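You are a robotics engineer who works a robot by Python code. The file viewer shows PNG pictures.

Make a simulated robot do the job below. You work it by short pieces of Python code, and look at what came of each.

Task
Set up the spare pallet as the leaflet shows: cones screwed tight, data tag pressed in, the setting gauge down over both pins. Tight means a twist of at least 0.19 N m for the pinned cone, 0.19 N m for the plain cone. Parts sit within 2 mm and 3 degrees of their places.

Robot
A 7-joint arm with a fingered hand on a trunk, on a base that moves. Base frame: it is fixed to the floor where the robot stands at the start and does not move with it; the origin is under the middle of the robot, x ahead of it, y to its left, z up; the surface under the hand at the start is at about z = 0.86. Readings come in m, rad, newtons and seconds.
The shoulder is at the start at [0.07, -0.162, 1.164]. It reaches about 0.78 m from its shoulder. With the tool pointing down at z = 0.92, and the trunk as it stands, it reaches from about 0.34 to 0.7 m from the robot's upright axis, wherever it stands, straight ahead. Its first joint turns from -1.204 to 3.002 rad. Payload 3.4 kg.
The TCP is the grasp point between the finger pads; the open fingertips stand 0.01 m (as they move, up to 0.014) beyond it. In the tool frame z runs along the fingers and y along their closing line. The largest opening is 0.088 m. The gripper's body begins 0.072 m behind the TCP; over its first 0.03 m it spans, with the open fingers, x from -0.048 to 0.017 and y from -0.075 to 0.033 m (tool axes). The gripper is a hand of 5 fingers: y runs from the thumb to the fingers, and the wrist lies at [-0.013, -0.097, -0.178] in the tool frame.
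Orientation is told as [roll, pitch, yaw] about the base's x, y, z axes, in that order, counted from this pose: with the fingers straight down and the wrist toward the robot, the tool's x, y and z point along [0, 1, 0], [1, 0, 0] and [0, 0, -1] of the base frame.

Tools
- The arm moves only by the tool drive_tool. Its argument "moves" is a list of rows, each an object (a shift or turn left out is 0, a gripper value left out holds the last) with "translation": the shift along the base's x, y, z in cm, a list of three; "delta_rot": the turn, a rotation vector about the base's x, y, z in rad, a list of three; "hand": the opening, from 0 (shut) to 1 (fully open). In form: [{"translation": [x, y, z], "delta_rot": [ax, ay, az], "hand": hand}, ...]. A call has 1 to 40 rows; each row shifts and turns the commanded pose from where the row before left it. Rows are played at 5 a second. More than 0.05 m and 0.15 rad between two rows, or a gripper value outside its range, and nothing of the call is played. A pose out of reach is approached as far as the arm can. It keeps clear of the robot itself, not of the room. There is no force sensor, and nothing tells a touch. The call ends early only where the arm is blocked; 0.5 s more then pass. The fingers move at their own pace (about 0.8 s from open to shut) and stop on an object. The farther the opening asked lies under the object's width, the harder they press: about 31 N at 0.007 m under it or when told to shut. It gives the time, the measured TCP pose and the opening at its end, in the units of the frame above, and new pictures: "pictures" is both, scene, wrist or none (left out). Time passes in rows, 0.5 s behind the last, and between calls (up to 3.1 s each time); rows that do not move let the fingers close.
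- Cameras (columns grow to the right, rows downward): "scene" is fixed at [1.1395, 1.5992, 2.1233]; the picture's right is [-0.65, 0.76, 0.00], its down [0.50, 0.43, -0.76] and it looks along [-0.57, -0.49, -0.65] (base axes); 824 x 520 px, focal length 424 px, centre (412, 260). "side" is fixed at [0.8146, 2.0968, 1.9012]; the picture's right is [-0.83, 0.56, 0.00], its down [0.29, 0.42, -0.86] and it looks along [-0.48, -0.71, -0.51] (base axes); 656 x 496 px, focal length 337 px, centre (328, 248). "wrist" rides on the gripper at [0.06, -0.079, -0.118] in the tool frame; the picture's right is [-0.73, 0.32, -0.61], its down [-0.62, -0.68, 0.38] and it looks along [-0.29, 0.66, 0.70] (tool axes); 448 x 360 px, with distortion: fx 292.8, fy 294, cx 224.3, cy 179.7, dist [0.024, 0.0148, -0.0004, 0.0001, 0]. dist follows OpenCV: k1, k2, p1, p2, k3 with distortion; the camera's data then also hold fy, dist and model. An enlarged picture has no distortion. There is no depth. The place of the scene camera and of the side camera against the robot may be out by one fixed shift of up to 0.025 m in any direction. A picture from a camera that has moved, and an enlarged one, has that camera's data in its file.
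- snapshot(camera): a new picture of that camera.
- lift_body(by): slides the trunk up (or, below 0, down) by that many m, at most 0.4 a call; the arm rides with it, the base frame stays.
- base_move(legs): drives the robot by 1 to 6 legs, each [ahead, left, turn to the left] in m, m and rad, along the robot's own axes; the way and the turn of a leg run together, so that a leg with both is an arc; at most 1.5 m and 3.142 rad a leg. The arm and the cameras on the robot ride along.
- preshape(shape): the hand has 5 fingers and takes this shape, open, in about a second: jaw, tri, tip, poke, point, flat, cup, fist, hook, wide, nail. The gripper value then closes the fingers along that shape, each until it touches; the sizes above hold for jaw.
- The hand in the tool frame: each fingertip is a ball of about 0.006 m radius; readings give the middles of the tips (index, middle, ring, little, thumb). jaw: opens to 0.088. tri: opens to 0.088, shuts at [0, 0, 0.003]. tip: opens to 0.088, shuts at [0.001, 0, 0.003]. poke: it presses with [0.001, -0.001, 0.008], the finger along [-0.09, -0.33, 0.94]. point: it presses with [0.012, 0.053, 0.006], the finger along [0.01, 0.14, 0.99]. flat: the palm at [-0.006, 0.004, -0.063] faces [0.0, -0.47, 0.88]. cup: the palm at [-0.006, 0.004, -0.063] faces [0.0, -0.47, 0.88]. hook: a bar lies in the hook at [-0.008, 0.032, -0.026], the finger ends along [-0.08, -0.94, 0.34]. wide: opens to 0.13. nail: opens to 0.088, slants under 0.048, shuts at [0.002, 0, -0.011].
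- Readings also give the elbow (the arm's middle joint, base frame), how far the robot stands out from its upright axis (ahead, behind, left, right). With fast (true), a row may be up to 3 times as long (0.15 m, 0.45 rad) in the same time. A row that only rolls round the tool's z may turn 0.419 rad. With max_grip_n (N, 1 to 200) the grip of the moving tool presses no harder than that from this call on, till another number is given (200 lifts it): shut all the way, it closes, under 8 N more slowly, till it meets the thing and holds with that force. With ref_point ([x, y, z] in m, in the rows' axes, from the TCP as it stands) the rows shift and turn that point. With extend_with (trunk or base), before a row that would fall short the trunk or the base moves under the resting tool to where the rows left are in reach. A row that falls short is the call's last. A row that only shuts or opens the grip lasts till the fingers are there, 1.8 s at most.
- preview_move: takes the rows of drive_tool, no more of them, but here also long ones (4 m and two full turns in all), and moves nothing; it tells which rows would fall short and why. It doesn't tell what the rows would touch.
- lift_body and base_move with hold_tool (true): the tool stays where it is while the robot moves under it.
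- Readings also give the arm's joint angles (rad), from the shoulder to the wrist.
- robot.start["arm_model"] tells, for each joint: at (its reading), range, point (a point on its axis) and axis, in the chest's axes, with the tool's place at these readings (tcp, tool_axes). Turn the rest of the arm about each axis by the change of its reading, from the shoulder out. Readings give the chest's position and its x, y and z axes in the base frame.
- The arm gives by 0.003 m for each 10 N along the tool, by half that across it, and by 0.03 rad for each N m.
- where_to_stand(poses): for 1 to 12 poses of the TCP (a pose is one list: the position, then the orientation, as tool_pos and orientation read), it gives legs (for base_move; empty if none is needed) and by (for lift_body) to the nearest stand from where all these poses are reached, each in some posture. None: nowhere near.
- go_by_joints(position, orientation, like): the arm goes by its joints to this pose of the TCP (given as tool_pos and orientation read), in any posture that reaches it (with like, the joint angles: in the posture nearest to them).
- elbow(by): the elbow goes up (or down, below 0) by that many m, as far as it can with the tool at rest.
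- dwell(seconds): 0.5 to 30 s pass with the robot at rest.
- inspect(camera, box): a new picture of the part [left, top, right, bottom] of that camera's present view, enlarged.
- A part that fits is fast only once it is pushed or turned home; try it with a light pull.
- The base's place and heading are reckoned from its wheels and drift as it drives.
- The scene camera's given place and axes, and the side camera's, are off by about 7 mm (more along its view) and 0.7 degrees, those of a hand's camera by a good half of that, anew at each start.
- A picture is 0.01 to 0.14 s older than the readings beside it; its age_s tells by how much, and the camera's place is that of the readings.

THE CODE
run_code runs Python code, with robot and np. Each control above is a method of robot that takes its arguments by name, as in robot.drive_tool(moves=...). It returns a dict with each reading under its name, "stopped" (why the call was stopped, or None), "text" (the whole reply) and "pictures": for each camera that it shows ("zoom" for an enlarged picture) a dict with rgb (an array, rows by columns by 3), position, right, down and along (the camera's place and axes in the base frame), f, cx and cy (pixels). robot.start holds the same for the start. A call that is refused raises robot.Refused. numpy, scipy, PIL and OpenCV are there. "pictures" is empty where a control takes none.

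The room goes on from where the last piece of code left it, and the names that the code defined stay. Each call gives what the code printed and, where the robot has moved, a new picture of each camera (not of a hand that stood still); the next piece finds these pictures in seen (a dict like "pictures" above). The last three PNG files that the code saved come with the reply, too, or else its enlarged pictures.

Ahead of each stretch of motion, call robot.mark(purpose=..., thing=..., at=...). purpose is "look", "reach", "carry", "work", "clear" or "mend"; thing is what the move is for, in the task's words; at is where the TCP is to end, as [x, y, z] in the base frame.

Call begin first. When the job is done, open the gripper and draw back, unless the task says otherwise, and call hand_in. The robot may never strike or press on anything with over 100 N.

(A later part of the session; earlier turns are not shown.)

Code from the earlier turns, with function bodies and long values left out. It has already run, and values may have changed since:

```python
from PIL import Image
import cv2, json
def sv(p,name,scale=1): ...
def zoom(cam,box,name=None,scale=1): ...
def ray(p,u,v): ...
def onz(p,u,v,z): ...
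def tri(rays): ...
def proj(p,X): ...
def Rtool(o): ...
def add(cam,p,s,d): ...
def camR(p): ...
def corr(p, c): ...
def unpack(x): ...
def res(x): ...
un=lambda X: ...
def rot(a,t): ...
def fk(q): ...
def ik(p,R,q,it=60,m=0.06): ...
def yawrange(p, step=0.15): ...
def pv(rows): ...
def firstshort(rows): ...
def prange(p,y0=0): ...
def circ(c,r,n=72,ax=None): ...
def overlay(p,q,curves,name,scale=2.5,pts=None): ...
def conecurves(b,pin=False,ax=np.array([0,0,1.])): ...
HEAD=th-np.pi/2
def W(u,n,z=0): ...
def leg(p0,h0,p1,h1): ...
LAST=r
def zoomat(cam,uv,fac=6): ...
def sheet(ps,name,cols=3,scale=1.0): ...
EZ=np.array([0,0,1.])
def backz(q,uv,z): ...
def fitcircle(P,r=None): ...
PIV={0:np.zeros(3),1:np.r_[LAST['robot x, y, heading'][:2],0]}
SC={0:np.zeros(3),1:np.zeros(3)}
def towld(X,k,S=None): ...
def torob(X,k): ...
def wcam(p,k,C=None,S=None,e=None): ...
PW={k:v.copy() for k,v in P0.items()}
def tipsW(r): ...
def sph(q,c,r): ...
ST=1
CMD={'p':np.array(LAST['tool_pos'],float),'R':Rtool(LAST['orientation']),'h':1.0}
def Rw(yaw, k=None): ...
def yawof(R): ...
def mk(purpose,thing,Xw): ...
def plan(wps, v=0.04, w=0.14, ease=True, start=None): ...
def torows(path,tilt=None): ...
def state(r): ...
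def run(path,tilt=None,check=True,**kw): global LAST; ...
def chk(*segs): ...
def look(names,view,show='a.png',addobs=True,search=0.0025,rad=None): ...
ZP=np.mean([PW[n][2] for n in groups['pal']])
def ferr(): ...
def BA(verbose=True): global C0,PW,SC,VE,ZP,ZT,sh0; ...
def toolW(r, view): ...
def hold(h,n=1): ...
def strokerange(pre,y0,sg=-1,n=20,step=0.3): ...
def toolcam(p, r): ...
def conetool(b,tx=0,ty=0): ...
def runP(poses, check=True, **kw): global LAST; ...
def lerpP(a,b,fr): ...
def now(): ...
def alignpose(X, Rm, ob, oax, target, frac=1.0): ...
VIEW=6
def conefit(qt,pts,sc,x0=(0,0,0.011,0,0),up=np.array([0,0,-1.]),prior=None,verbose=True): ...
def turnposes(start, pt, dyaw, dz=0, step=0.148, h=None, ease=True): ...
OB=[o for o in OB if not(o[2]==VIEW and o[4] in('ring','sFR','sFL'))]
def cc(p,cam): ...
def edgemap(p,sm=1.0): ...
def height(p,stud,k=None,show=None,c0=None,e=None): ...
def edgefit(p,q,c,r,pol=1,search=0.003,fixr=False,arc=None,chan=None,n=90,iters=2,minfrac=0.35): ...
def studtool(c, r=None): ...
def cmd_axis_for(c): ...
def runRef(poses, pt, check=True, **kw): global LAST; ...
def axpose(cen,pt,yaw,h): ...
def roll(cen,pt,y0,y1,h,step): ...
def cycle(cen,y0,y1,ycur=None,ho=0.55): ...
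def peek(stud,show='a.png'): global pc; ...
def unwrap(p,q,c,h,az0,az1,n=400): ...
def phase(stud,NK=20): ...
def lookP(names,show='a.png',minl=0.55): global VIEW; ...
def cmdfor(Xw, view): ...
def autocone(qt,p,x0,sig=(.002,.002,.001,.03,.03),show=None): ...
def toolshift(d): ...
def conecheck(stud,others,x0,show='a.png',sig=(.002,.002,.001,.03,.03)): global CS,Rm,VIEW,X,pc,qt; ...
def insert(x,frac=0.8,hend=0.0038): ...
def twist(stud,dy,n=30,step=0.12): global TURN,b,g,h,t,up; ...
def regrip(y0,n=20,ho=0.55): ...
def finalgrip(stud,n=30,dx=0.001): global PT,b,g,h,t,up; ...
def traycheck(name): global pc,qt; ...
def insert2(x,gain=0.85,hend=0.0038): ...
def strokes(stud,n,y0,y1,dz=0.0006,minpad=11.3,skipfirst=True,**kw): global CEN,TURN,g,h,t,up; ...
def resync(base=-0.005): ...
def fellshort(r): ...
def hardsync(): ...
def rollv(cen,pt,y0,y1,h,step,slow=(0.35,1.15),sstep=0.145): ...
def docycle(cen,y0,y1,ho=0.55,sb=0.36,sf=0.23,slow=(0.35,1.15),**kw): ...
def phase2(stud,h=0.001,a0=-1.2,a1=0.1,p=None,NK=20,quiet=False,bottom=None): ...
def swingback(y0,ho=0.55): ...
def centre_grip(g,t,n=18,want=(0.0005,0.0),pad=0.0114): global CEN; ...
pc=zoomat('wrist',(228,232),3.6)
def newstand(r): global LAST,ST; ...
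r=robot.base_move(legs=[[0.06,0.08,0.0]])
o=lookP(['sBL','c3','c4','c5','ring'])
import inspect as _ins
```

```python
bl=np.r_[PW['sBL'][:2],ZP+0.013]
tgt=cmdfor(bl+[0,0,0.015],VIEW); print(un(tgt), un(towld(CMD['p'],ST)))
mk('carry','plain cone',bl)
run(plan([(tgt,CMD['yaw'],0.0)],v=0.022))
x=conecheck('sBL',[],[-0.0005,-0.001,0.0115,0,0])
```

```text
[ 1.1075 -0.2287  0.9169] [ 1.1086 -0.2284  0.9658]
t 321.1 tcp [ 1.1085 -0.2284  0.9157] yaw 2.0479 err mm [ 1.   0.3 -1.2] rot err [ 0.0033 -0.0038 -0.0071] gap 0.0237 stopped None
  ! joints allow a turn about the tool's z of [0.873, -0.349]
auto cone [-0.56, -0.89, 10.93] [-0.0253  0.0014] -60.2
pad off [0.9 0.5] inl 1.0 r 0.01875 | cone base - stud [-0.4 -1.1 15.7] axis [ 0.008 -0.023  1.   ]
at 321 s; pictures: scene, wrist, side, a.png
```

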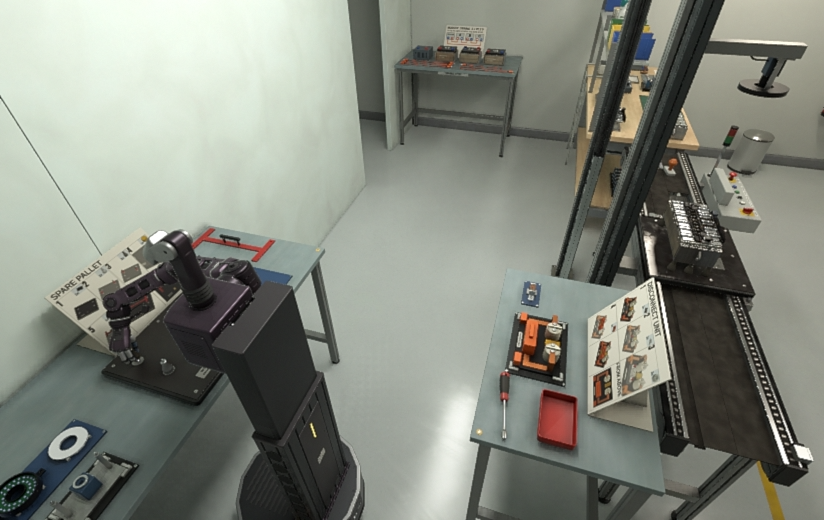

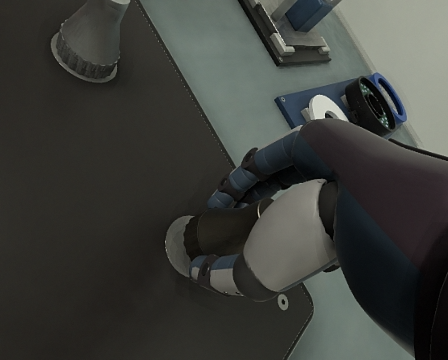

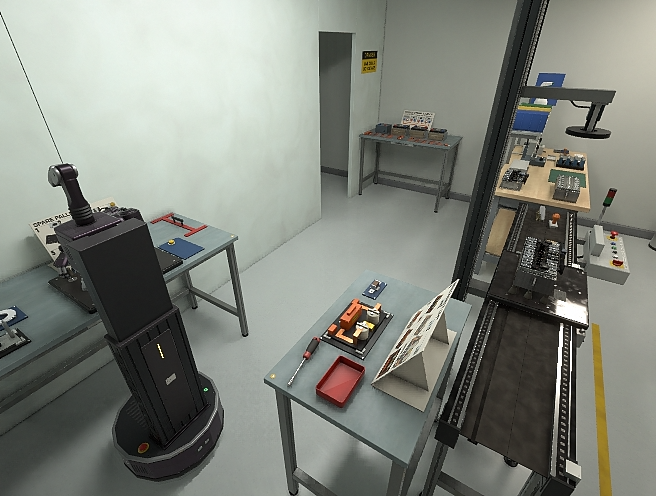

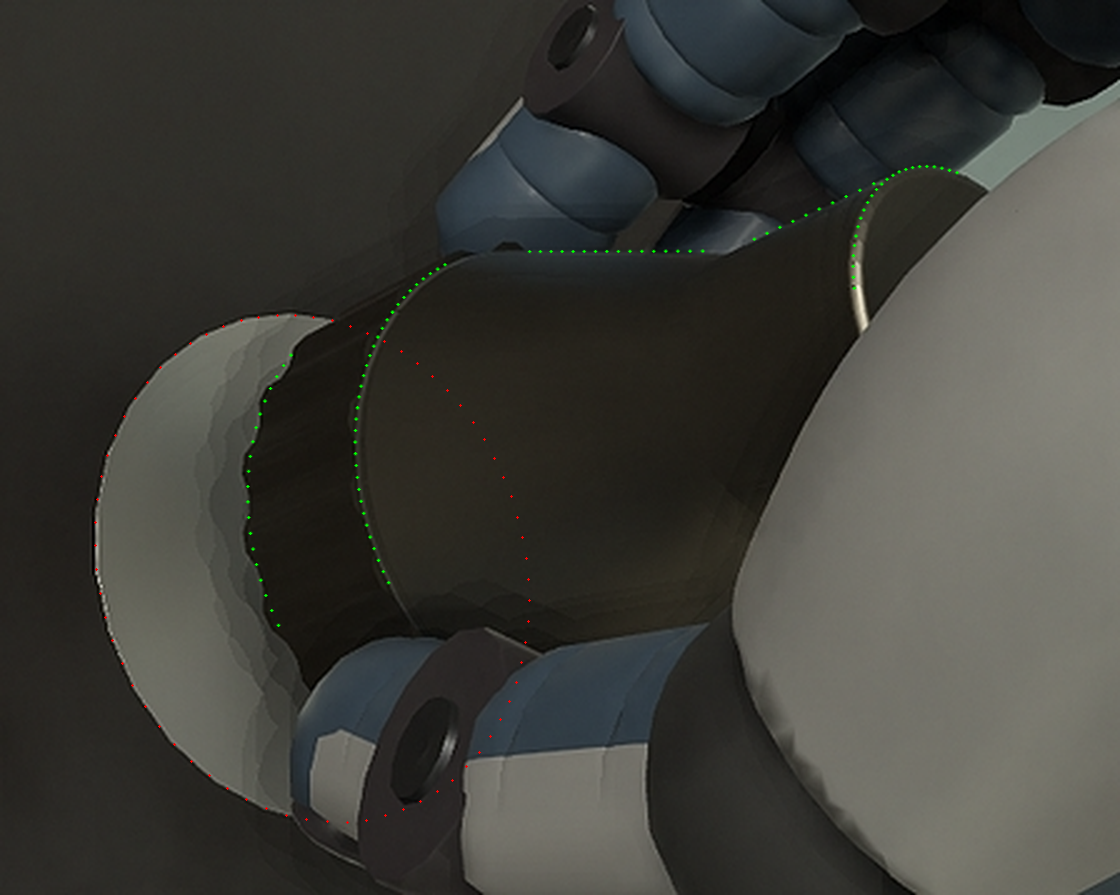

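```python
insert(x)
x=conecheck('sBL',[],x)
```

```text
t 322.7 tcp [ 1.1086 -0.2272  0.9046] yaw 2.0439 err mm [ 0.7  0.2 -0.4] rot err [ 0.009  -0.0015 -0.0111] gap 0.0237 stopped None
  ! joints allow a turn about the tool's z of [0.873, -0.349]
  tips [[6.7, 17.4, 3.1], [-7.4, 16.3, 2.8], [0.4, -21.7, 1.7]] q [1.3, 0.3, -1.749, 0.969, 2.197, -1.136, -1.628]
auto cone [-0.18, 0.56, 10.47] [-0.0191  0.0023] -58.0
pad off [1.4 1.4] inl 1.0 r 0.01878 | cone base - stud [0.4 0.1 5.1] axis [-0.    -0.005  1.   ]
at 323 s; pictures: scene, wrist, side, a.png
```

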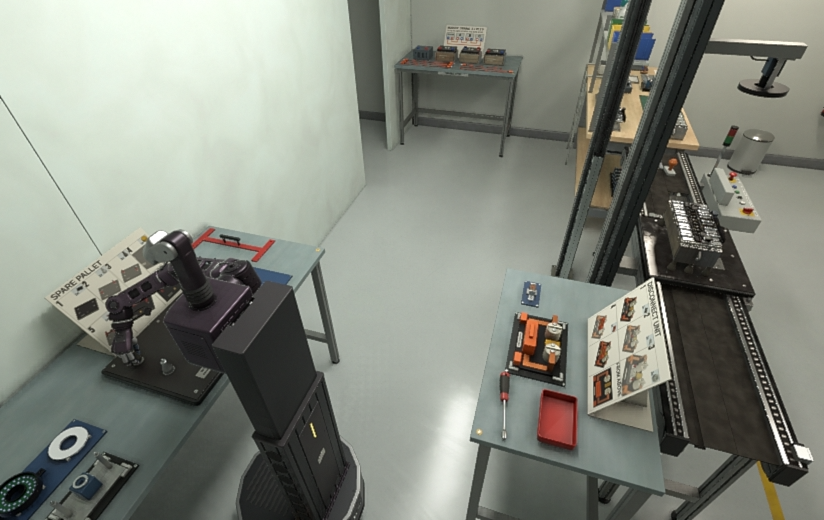

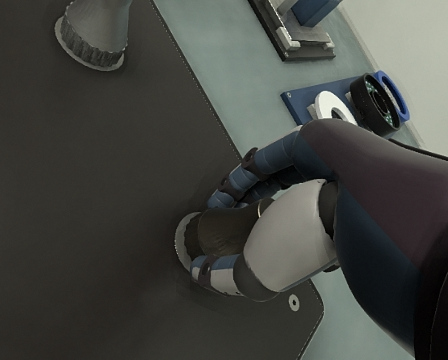

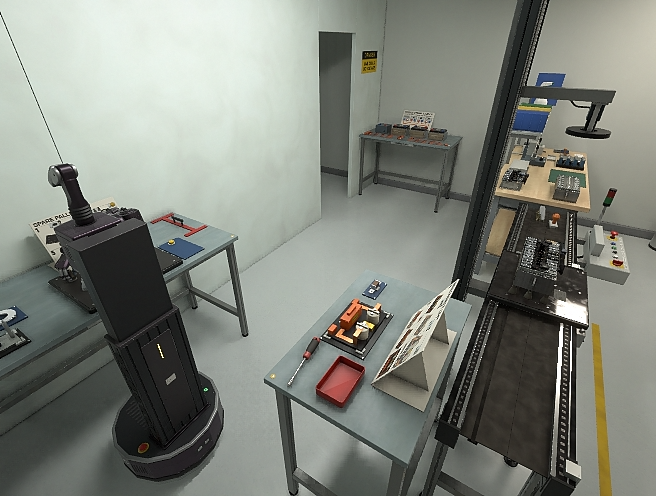

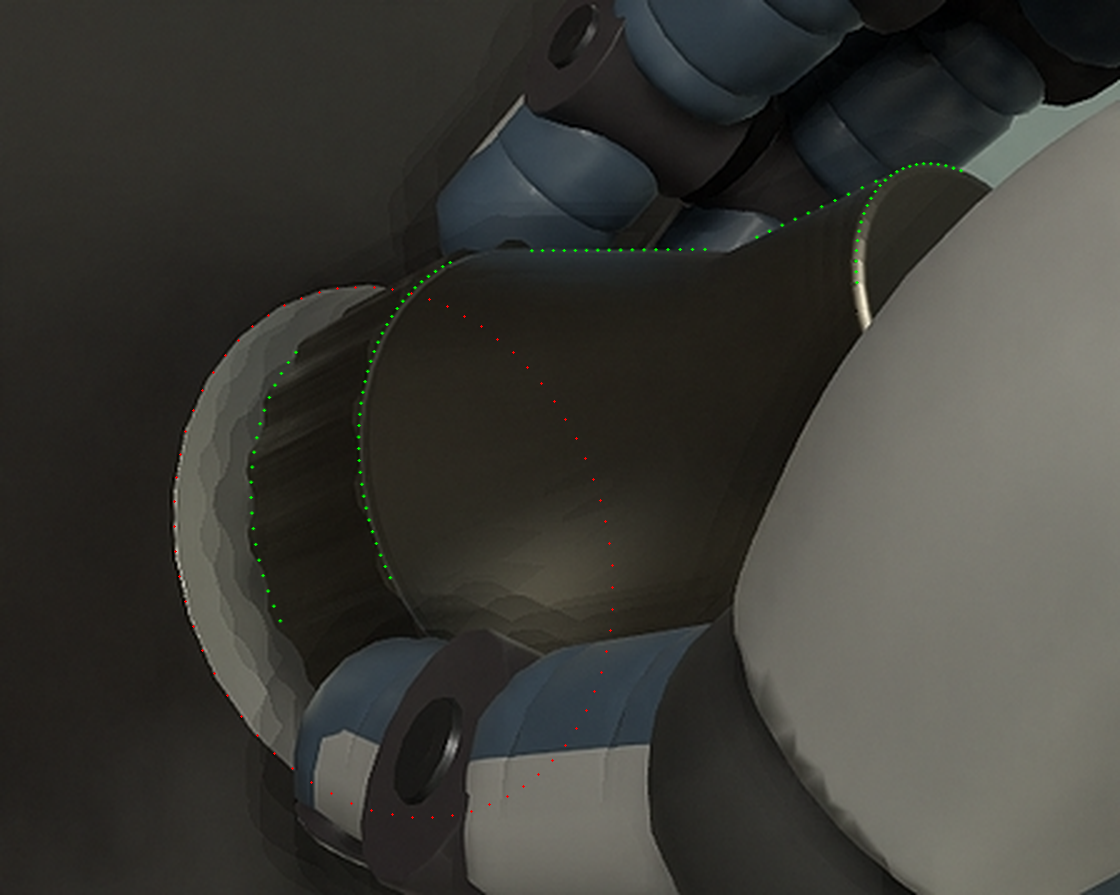

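```python
pt=np.r_[x[:2]+x[3:]*0.008,0.003]
mk('work','plain cone',np.r_[PW['sBL'][:2],ZP+0.0115])
y0=CMD['yaw']; 
runP(turnposes(now(),pt,-1.4-y0,-0.001)); TURN=y0+1.4
x=conecheck('sBL',[],x)
```

```text
t 328.2 tcp [ 1.1071 -0.2284  0.9042] yaw -1.4061 err mm [-2.1 -0.6  0.2] rot err [-0.0036 -0.0025 -0.0061] gap 0.0254 stopped None
  ! joints allow a turn about the tool's z of [0.175, -2.269]
  tips [[7.6, 16.4, 2.9], [-6.9, 17.4, 2.2], [-0.2, -19.6, 2.3]] q [1.548, -0.182, -2.384, 1.07, 1.655, -1.428, 2.651]
auto cone [2.25, 1.26, 9.87] [-0.0246  0.0011] -57.5
pad off [-1.5 -1.7] inl 1.0 r 0.01902 | cone base - stud [ 0.2 -0.2  5.3] axis [-0.006  0.009  1.   ]
at 328 s; pictures: scene, wrist, side, a.png
```

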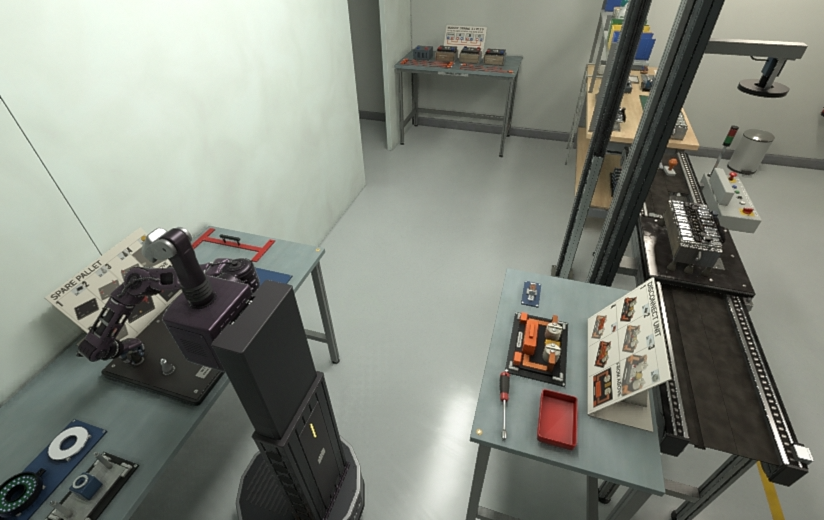

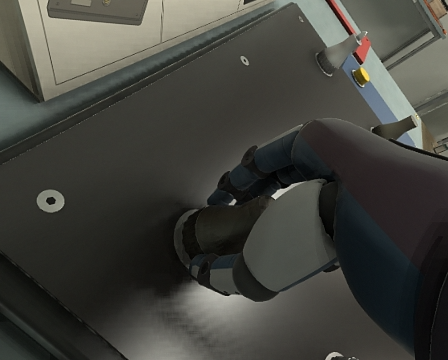

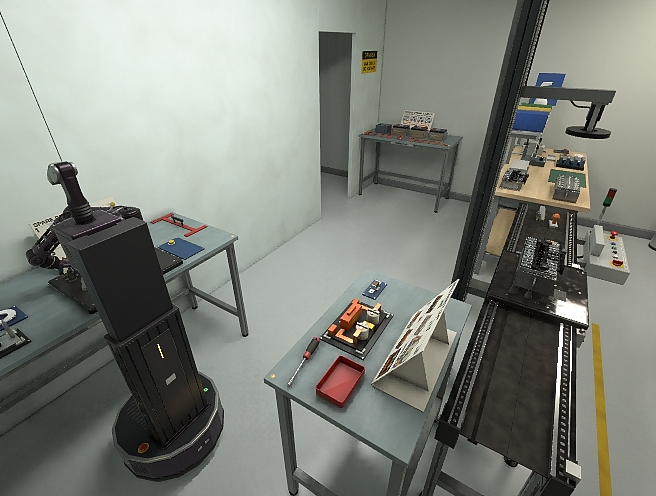

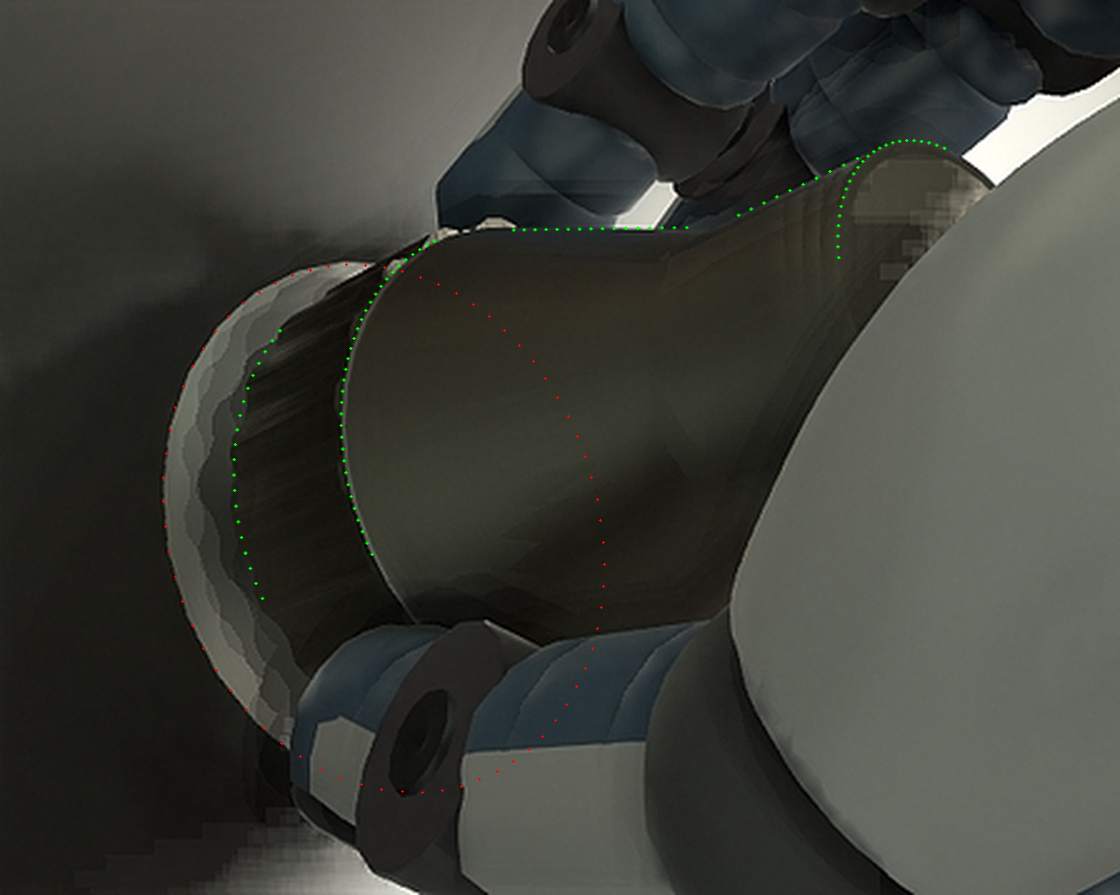

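```python
h,t,up,g=peek('sBL')
Rend=CMD['R'];Rst=rot(EZ,TURN)@Rend
s1=pt[:2];s2=x[:2]+x[3:]*0.008;want=np.array([0.0003,-0.0003])
A=np.zeros((4,4));A[:2,:2]=np.eye(2);A[2:,:2]=np.eye(2);A[:2,2:]=-Rst.T[:2,:2];A[2:,2:]=-Rend.T[:2,:2]
sol=np.linalg.solve(A,np.r_[want-s1,want-s2]);print(sol*1000)
Cnew=np.r_[(CMD['p']+CMD['R']@pt)[:2]+sol[2:],CMD['p'][2]];PTnew=np.r_[pt[:2]+sol[:2],0];print(Cnew,PTnew*1000,CMD['p'])
CEN=Cnew;PT=PTnew
print(docycle(CEN,2.05,-1.4,slow=(0.6,1.5),check='only'))
```

```text
sBL pad off [-1.6 -1.7] inl 1.0 height by knurl 5.65 by top 2.85
   stud axis at finger height [1.9 1.5] pad below TCP 15.1 up [-0.015 -0.003 -1.   ]
[-0.50368959 -1.41325292  0.57616024 -1.11545196]
[1.10324671 0.24450548 0.90395673] [-0.83600698 -0.83396978  0.        ] [1.10336164 0.24562261 0.90395673]
(None, 'every row is in reach\nfingertips at the last pose, as now bent (base frame): [[1.093, 0.228, 0.901], [1.085, 0')
at 328 s; pictures: scene, wrist, side, a.png
```

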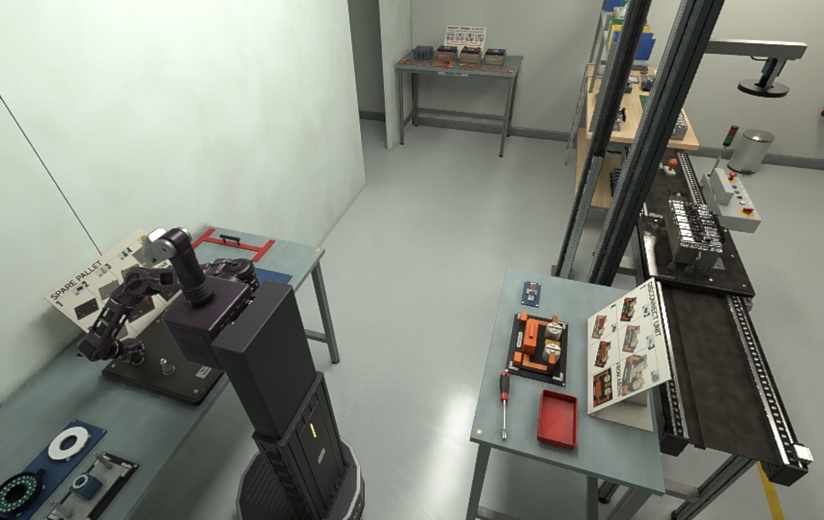

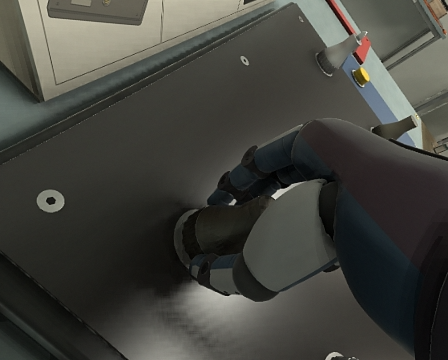

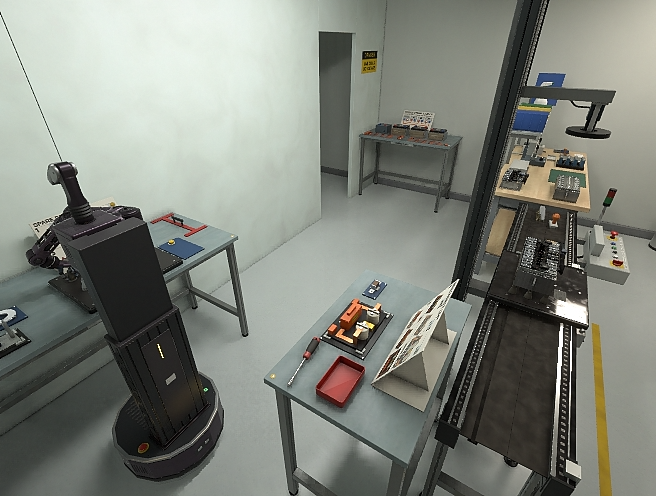

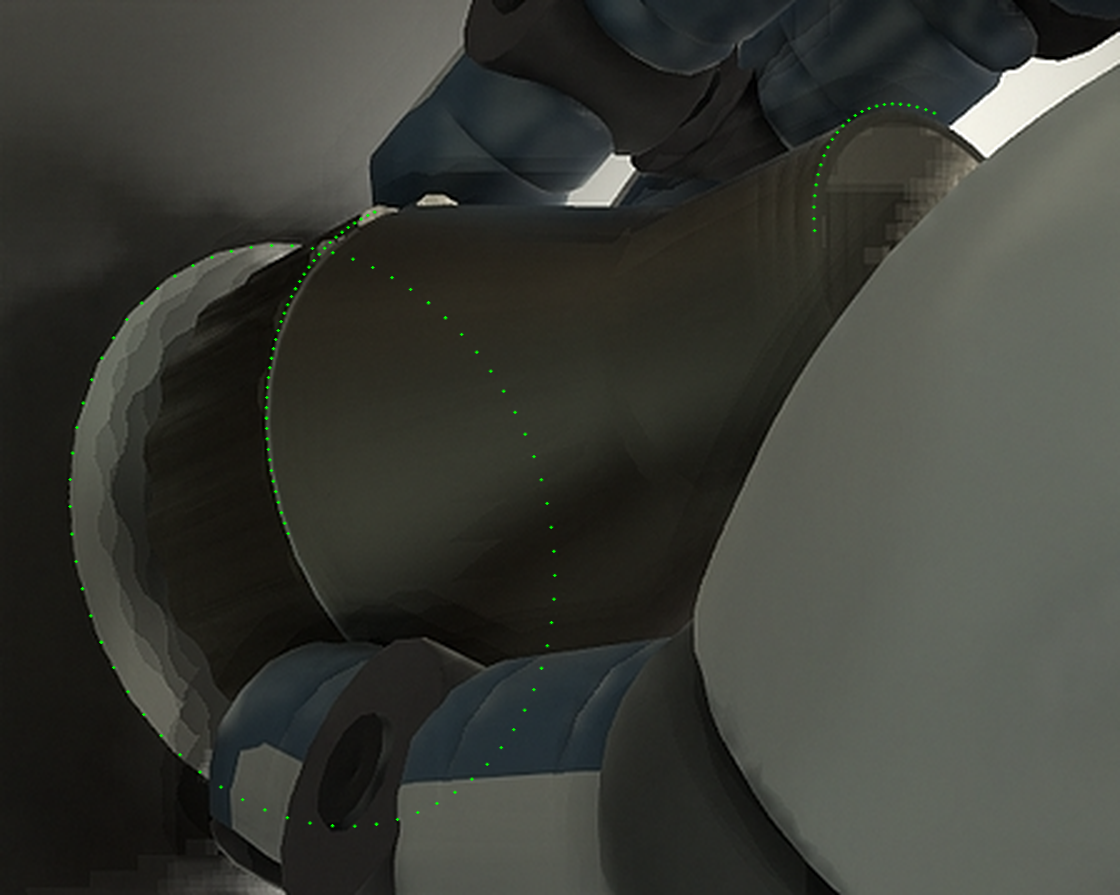

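```python
CEN=CEN-[0,0,0.0003]
strokes('sBL',1,2.05,-1.4,slow=(0.6,1.5))
```

```text
t 338.8 tcp [ 1.1063 -0.2298  0.9024] yaw -1.4141 err mm [-1.6 -0.1 -1.3] rot err [-0.0025  0.0019 -0.0141] gap 0.0232 stopped None
  tips [[8.2, 16.2, 3.9], [-7.4, 18.2, 4.2], [1.0, -19.1, 1.8]] q [1.559, -0.195, -2.414, 1.073, 1.67, -1.408, 2.672]
sBL pad off [-1.2 -1.7] inl 1.0 height by knurl 4.50 by top 10.05
   stud axis at finger height [0.6 0.1] pad below TCP 13.4 up [ 0.001  0.003 -1.   ]
   turned 6.9 chest [0.8955, 0.713, 1.2689]
at 339 s; pictures: scene, wrist, side, a.png
```

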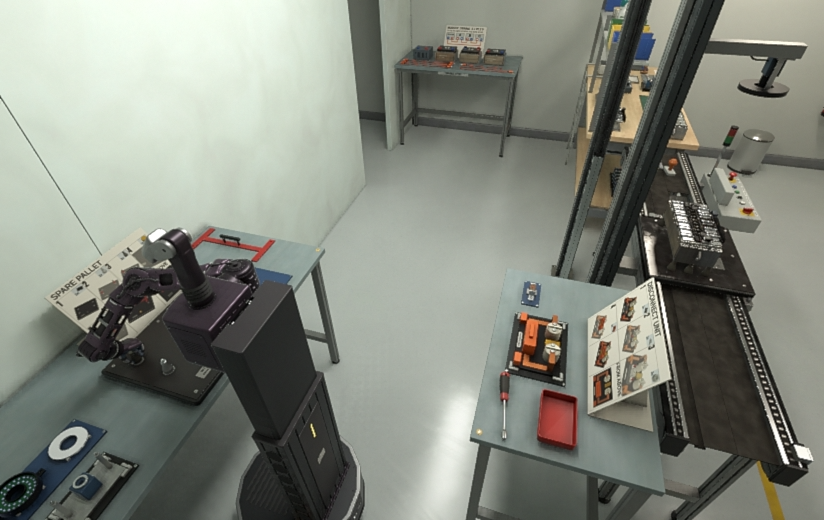

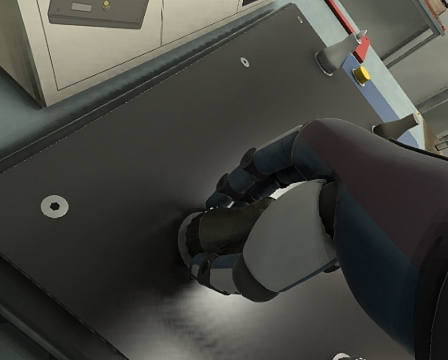

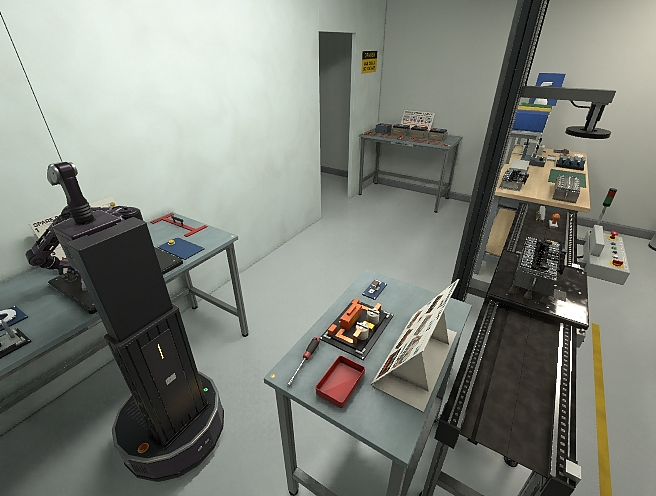

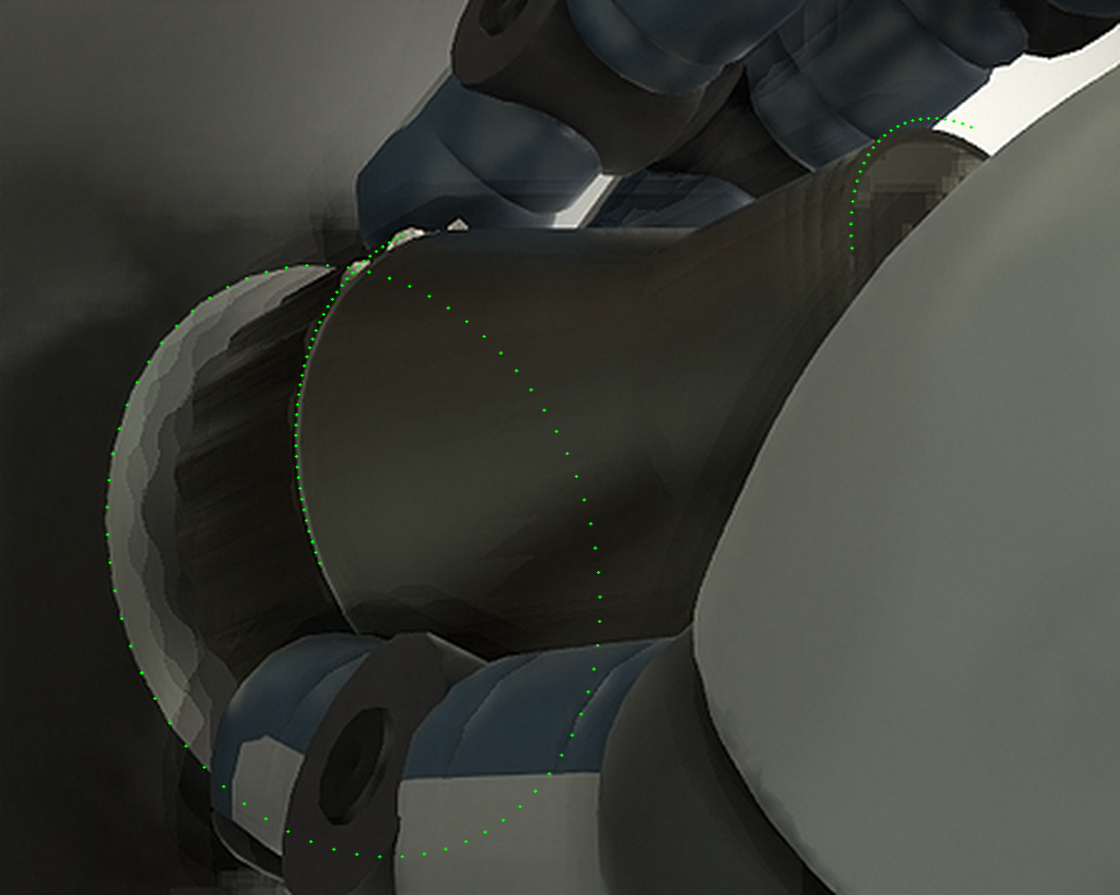

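```python
strokes('sBL',3,2.05,-1.4,dz=0.0005,minpad=12.2,skipfirst=False,slow=(0.6,1.5))
```

```text
t 349.3 tcp [ 1.1063 -0.2297  0.9027] yaw -1.4101 err mm [-1.6  0.  -0.5] rot err [-0.0023  0.0069 -0.0101] gap 0.023 stopped None
  tips [[8.2, 16.2, 3.9], [-7.0, 17.1, 2.8], [0.0, -19.6, 2.6]] q [1.573, -0.192, -2.409, 1.086, 1.676, -1.417, 2.67]
sBL pad off [-1.5 -1.1] inl 1.0 height by knurl 4.05 by top 11.95
   stud axis at finger height [0.1 0.3] pad below TCP 13.7 up [-0.002  0.007 -1.   ]
   turned 10.4 chest [0.8945, 0.713, 1.2641]
t 359.6 tcp [ 1.1076 -0.2299  0.9015] yaw -1.4131 err mm [-0.3 -0.2 -1.2] rot err [-0.0003  0.0058 -0.0131] gap 0.0227 stopped None
  tips [[8.4, 16.2, 3.4], [-8.6, 16.9, 2.7], [-0.9, -19.9, 3.2]] q [1.541, -0.187, -2.388, 1.063, 1.646, -1.428, 2.665]
sBL pad off [-0.7 -2.6] inl 1.0 height by knurl 3.45 by top 2.40
   stud axis at finger height [1.3 1. ] pad below TCP 12.5 up [-0.003  0.005 -1.   ]
   turned 13.8 chest [0.8947, 0.714, 1.2681]
t 369.9 tcp [ 1.1074 -0.2302  0.9026] yaw -1.4131 err mm [-0.5 -0.5 -0.1] rot err [-0.0028  0.0041 -0.0131] gap 0.0231 stopped None
  tips [[8.0, 16.0, 3.3], [-8.2, 18.1, 3.4], [-1.2, -19.9, 2.1]] q [1.56, -0.19, -2.402, 1.077, 1.663, -1.419, 2.672]
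sBL pad off [-0.3 -1.7] inl 1.0 height by knurl 2.60 by top 11.85
   stud axis at finger height [0.2 0.2] pad below TCP 13.6 up [ 0.     0.005 -1.   ]
   turned 17.3 chest [0.8956, 0.7132, 1.265]
at 370 s; pictures: scene, wrist, side, a.png
```

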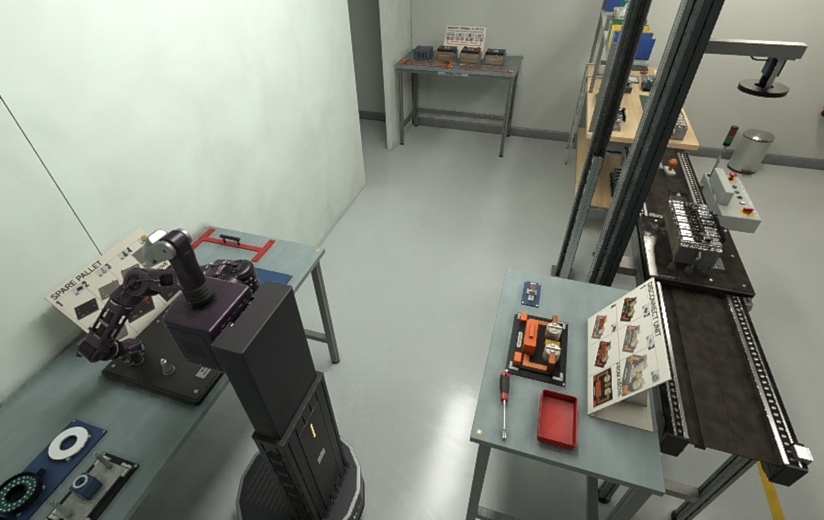

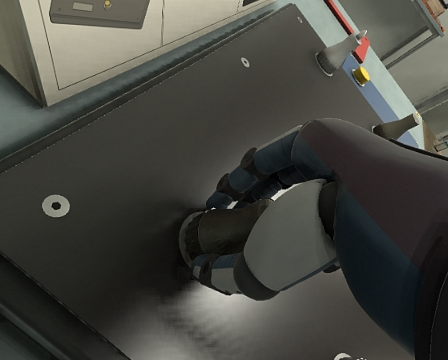

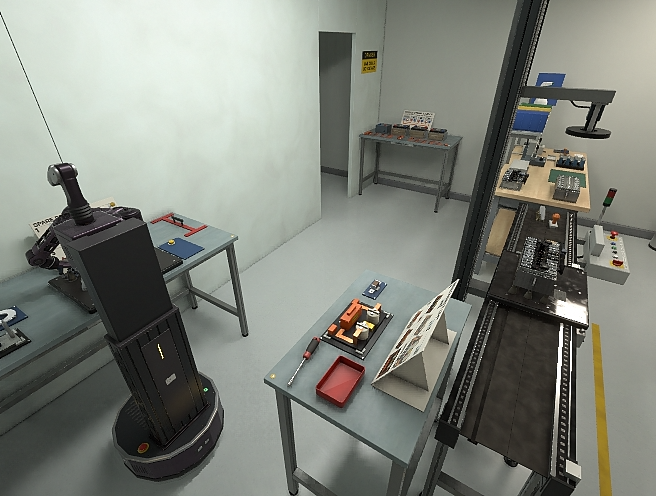

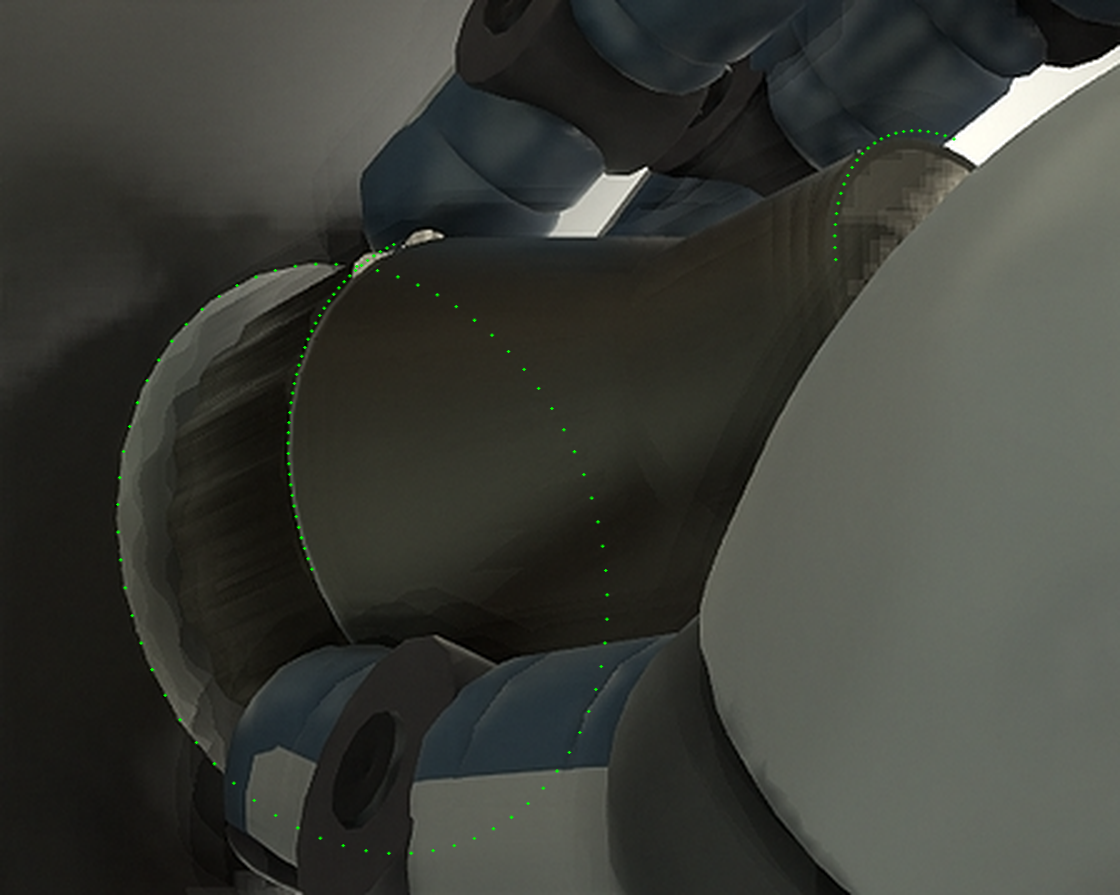

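```python
strokes('sBL',2,2.05,-1.4,dz=0.0005,minpad=12.4,skipfirst=False,slow=(0.6,1.5))
```

```text
t 379.9 tcp [ 1.1066 -0.23    0.9025] yaw -1.4091 err mm [-1.3 -0.3  0.3] rot err [-0.0014  0.0039 -0.0091] gap 0.0224 stopped None
  tips [[8.0, 16.0, 3.3], [-7.2, 17.4, 3.9], [0.1, -19.5, 1.9]] q [1.536, -0.19, -2.396, 1.054, 1.648, -1.419, 2.662]
sBL pad off [-1.7 -1.6] inl 1.0 height by knurl 2.10 by top 11.00
   stud axis at finger height [0.2 0.8] pad below TCP 13.5 up [-0.001  0.004 -1.   ]
   turned 20.7 chest [0.8953, 0.7119, 1.2727]
t 390.0 tcp [ 1.1082 -0.2285  0.9015] yaw -1.4051 err mm [ 0.3  1.2 -0.2] rot err [ 0.0011  0.002  -0.0051] gap 0.0235 stopped None
  tips [[7.0, 17.0, 3.2], [-7.6, 16.9, 2.7], [-0.7, -20.7, 2.2]] q [1.571, -0.192, -2.414, 1.084, 1.677, -1.408, 2.663]
sBL pad off [ 0.4 -2.4] inl 1.0 height by knurl 1.25 by top 0.40
   stud axis at finger height [2.6 0.7] pad below TCP 12.5 up [-0.002  0.001 -1.   ]
   turned 24.2 chest [0.8944, 0.7134, 1.2631]
at 390 s; pictures: scene, wrist, side, a.png
```

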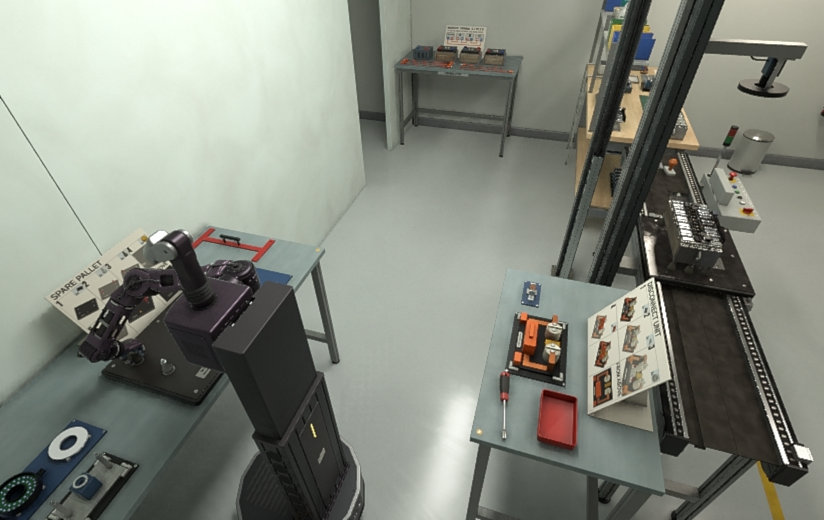

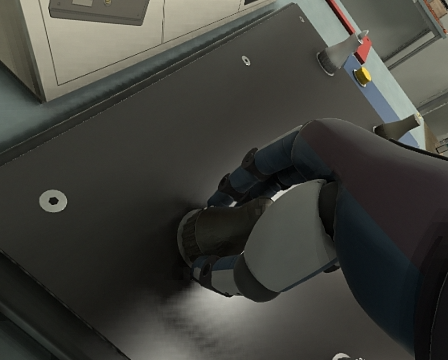

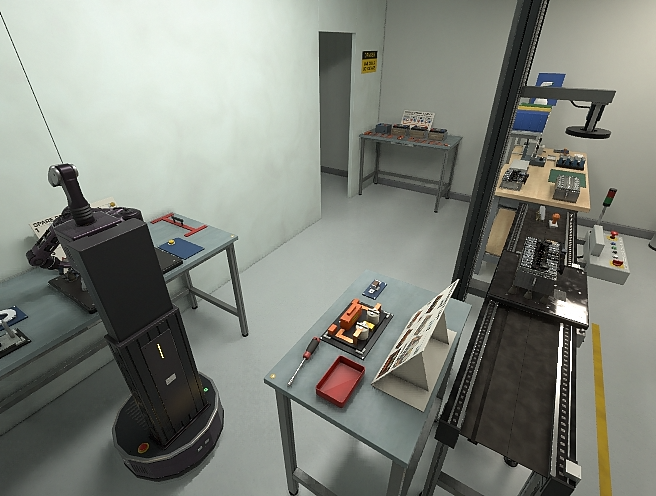

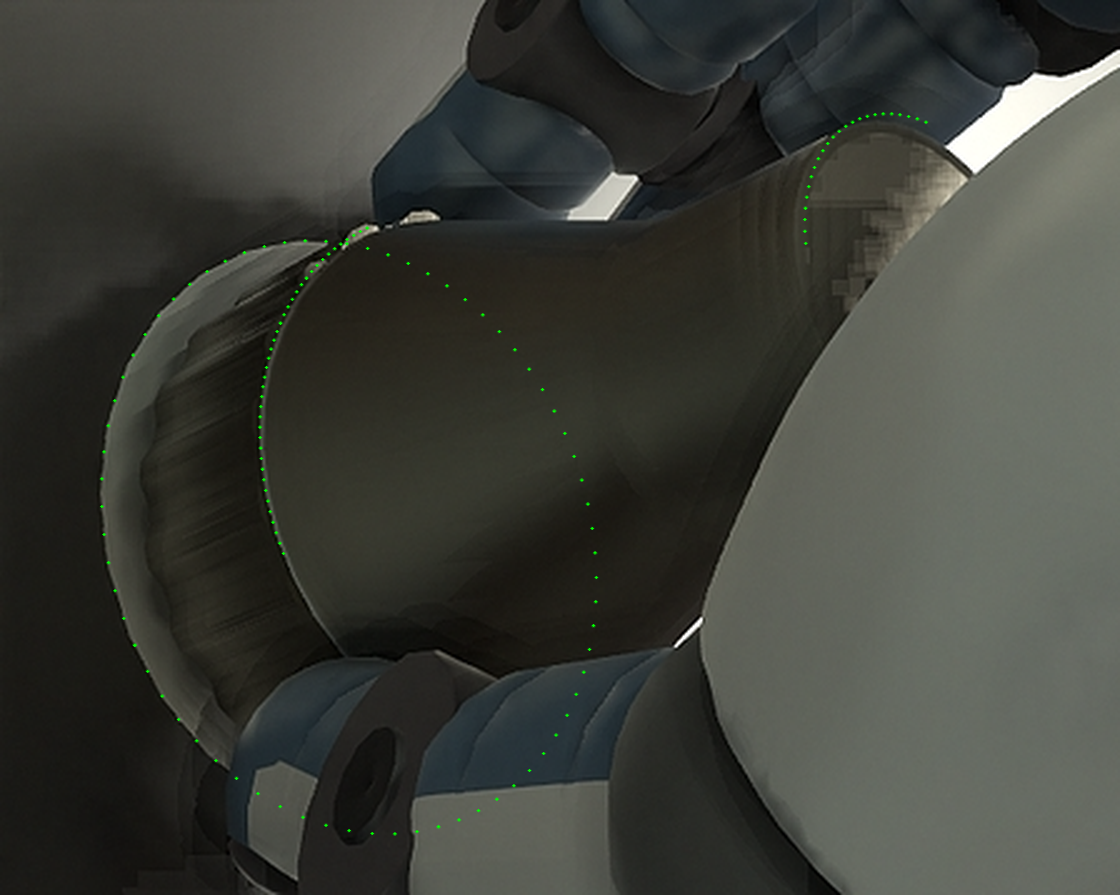

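```python
swingback(0.95)
h,t,up,g=peek('sBL'); b=phase2('sBL',0.0005,a1=0.6)
overlay(pc,wcam(pc,ST),[],'b.png',2.5)
im=np.array(Image.open('b.png'))
for u,v in b[3]: cv2.circle(im,(int((u+.5)*2.5),int((v+.5)*2.5)),1,(255,0,0),-1)
Image.fromarray(im).save('a.png'); import os; os.remove('b.png')
```

```text
t 393.5 tcp [ 1.1097 -0.2297  0.902 ] yaw 0.9449 err mm [-0.1 -1.1  0.3] rot err [-0.0054 -0.0071 -0.0051] gap 0.0488 stopped None
  tips [[7.1, 29.9, 3.6], [-6.9, 30.9, 2.8], [-0.2, -31.0, 1.5]] q [1.655, 0.344, -2.412, 1.583, 0.838, -0.175, 0.997]
sBL pad off [ 1.1 -2.1] inl 1.0 height by knurl 1.55 by top 0.90
   stud axis at finger height [-1.5 -0.3] pad below TCP 13.0 up [-0.004  0.008 -1.   ]
   teeth: phase in room 0.055  height 0.40  score 0.48
at 393 s; pictures: scene, wrist, side, a.png
```

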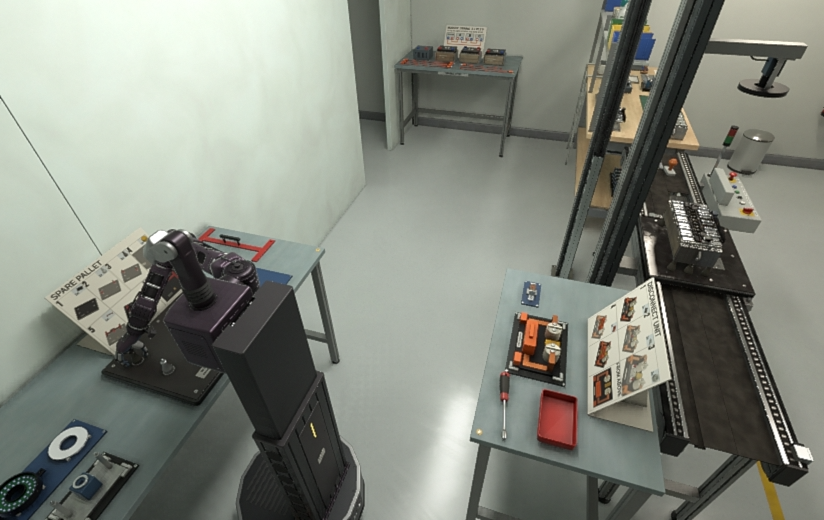

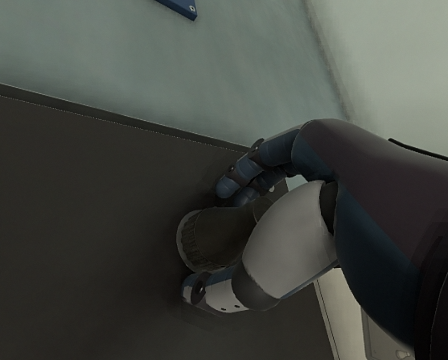

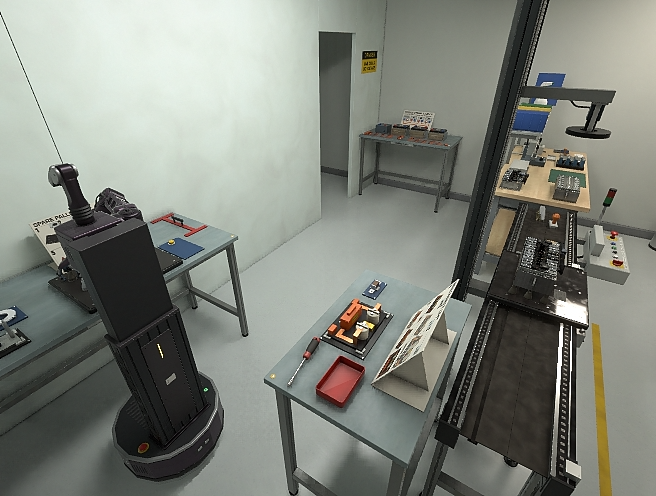

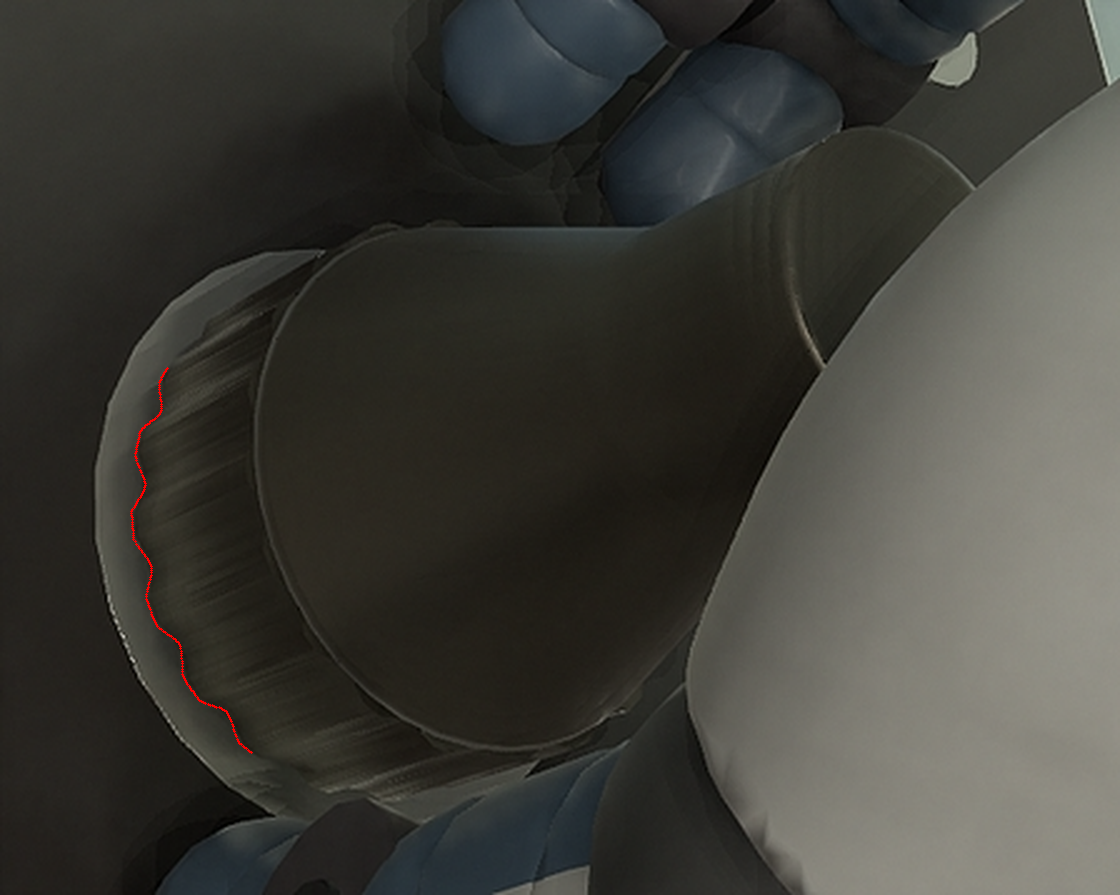

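```python
centre_grip(np.array([-0.0007,-0.0003,0]),t,pad=0.0122)
twist('sBL',1.1,18)
twist('sBL',0.47,18)
```

```text
t 395.7 tcp [ 1.1083 -0.23    0.9003] yaw 0.9449 err mm [-0.7 -0.7 -0.6] rot err [-0.0035 -0.0075 -0.0051] gap 0.0216 stopped None
  tips [[7.0, 14.9, 3.6], [-7.7, 15.2, 2.3], [-1.7, -22.1, 2.2]] q [1.653, 0.342, -2.414, 1.578, 0.84, -0.171, 0.997]
t 398.4 tcp [ 1.1066 -0.2304  0.9011] yaw -0.1491 err mm [-1.9  0.   0.2] rot err [-0.0054  0.0005  0.0009] gap 0.0199 stopped None
  tips [[6.4, 14.3, 3.0], [-7.4, 15.6, 2.9], [-2.2, -21.6, 2.2]] q [1.346, 0.33, -1.939, 1.682, 0.602, -1.272, 1.841]
sBL pad off [ 1.3 -1. ] inl 1.0 height by knurl 1.00 by top -0.25
   stud axis at finger height [ 2.1 -1. ] pad below TCP 12.1 up [-0.002  0.005 -1.   ]
   teeth: phase in room 0.023  height 0.10  score 0.47
   cone turned (mod tooth) 0.032 ; hand 1.100 (mod tooth 0.158) total 25.25
t 399.8 tcp [ 1.109  -0.2312  0.9003] yaw -0.6181 err mm [ 1.  -0.6 -0.6] rot err [-0.0049 -0.0042  0.0019] gap 0.0198 stopped None
  tips [[7.3, 13.1, 3.0], [-6.1, 17.0, 2.5], [1.4, -20.4, 2.0]] q [1.475, 0.133, -2.105, 1.545, 0.908, -1.405, 2.29]
sBL pad off [ 0.4 -1.9] inl 0.9 height by knurl 1.25 by top 0.75
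   stud axis at finger height [-1.3  0.1] pad below TCP 11.3 up [ 0.005  0.004 -1.   ]
   teeth: phase in room -0.157  height 0.20  score 0.51
   cone turned (mod tooth) 0.180 ; hand 0.470 (mod tooth 0.156) total 25.72
at 400 s; pictures: scene, wrist, side, a.png
```

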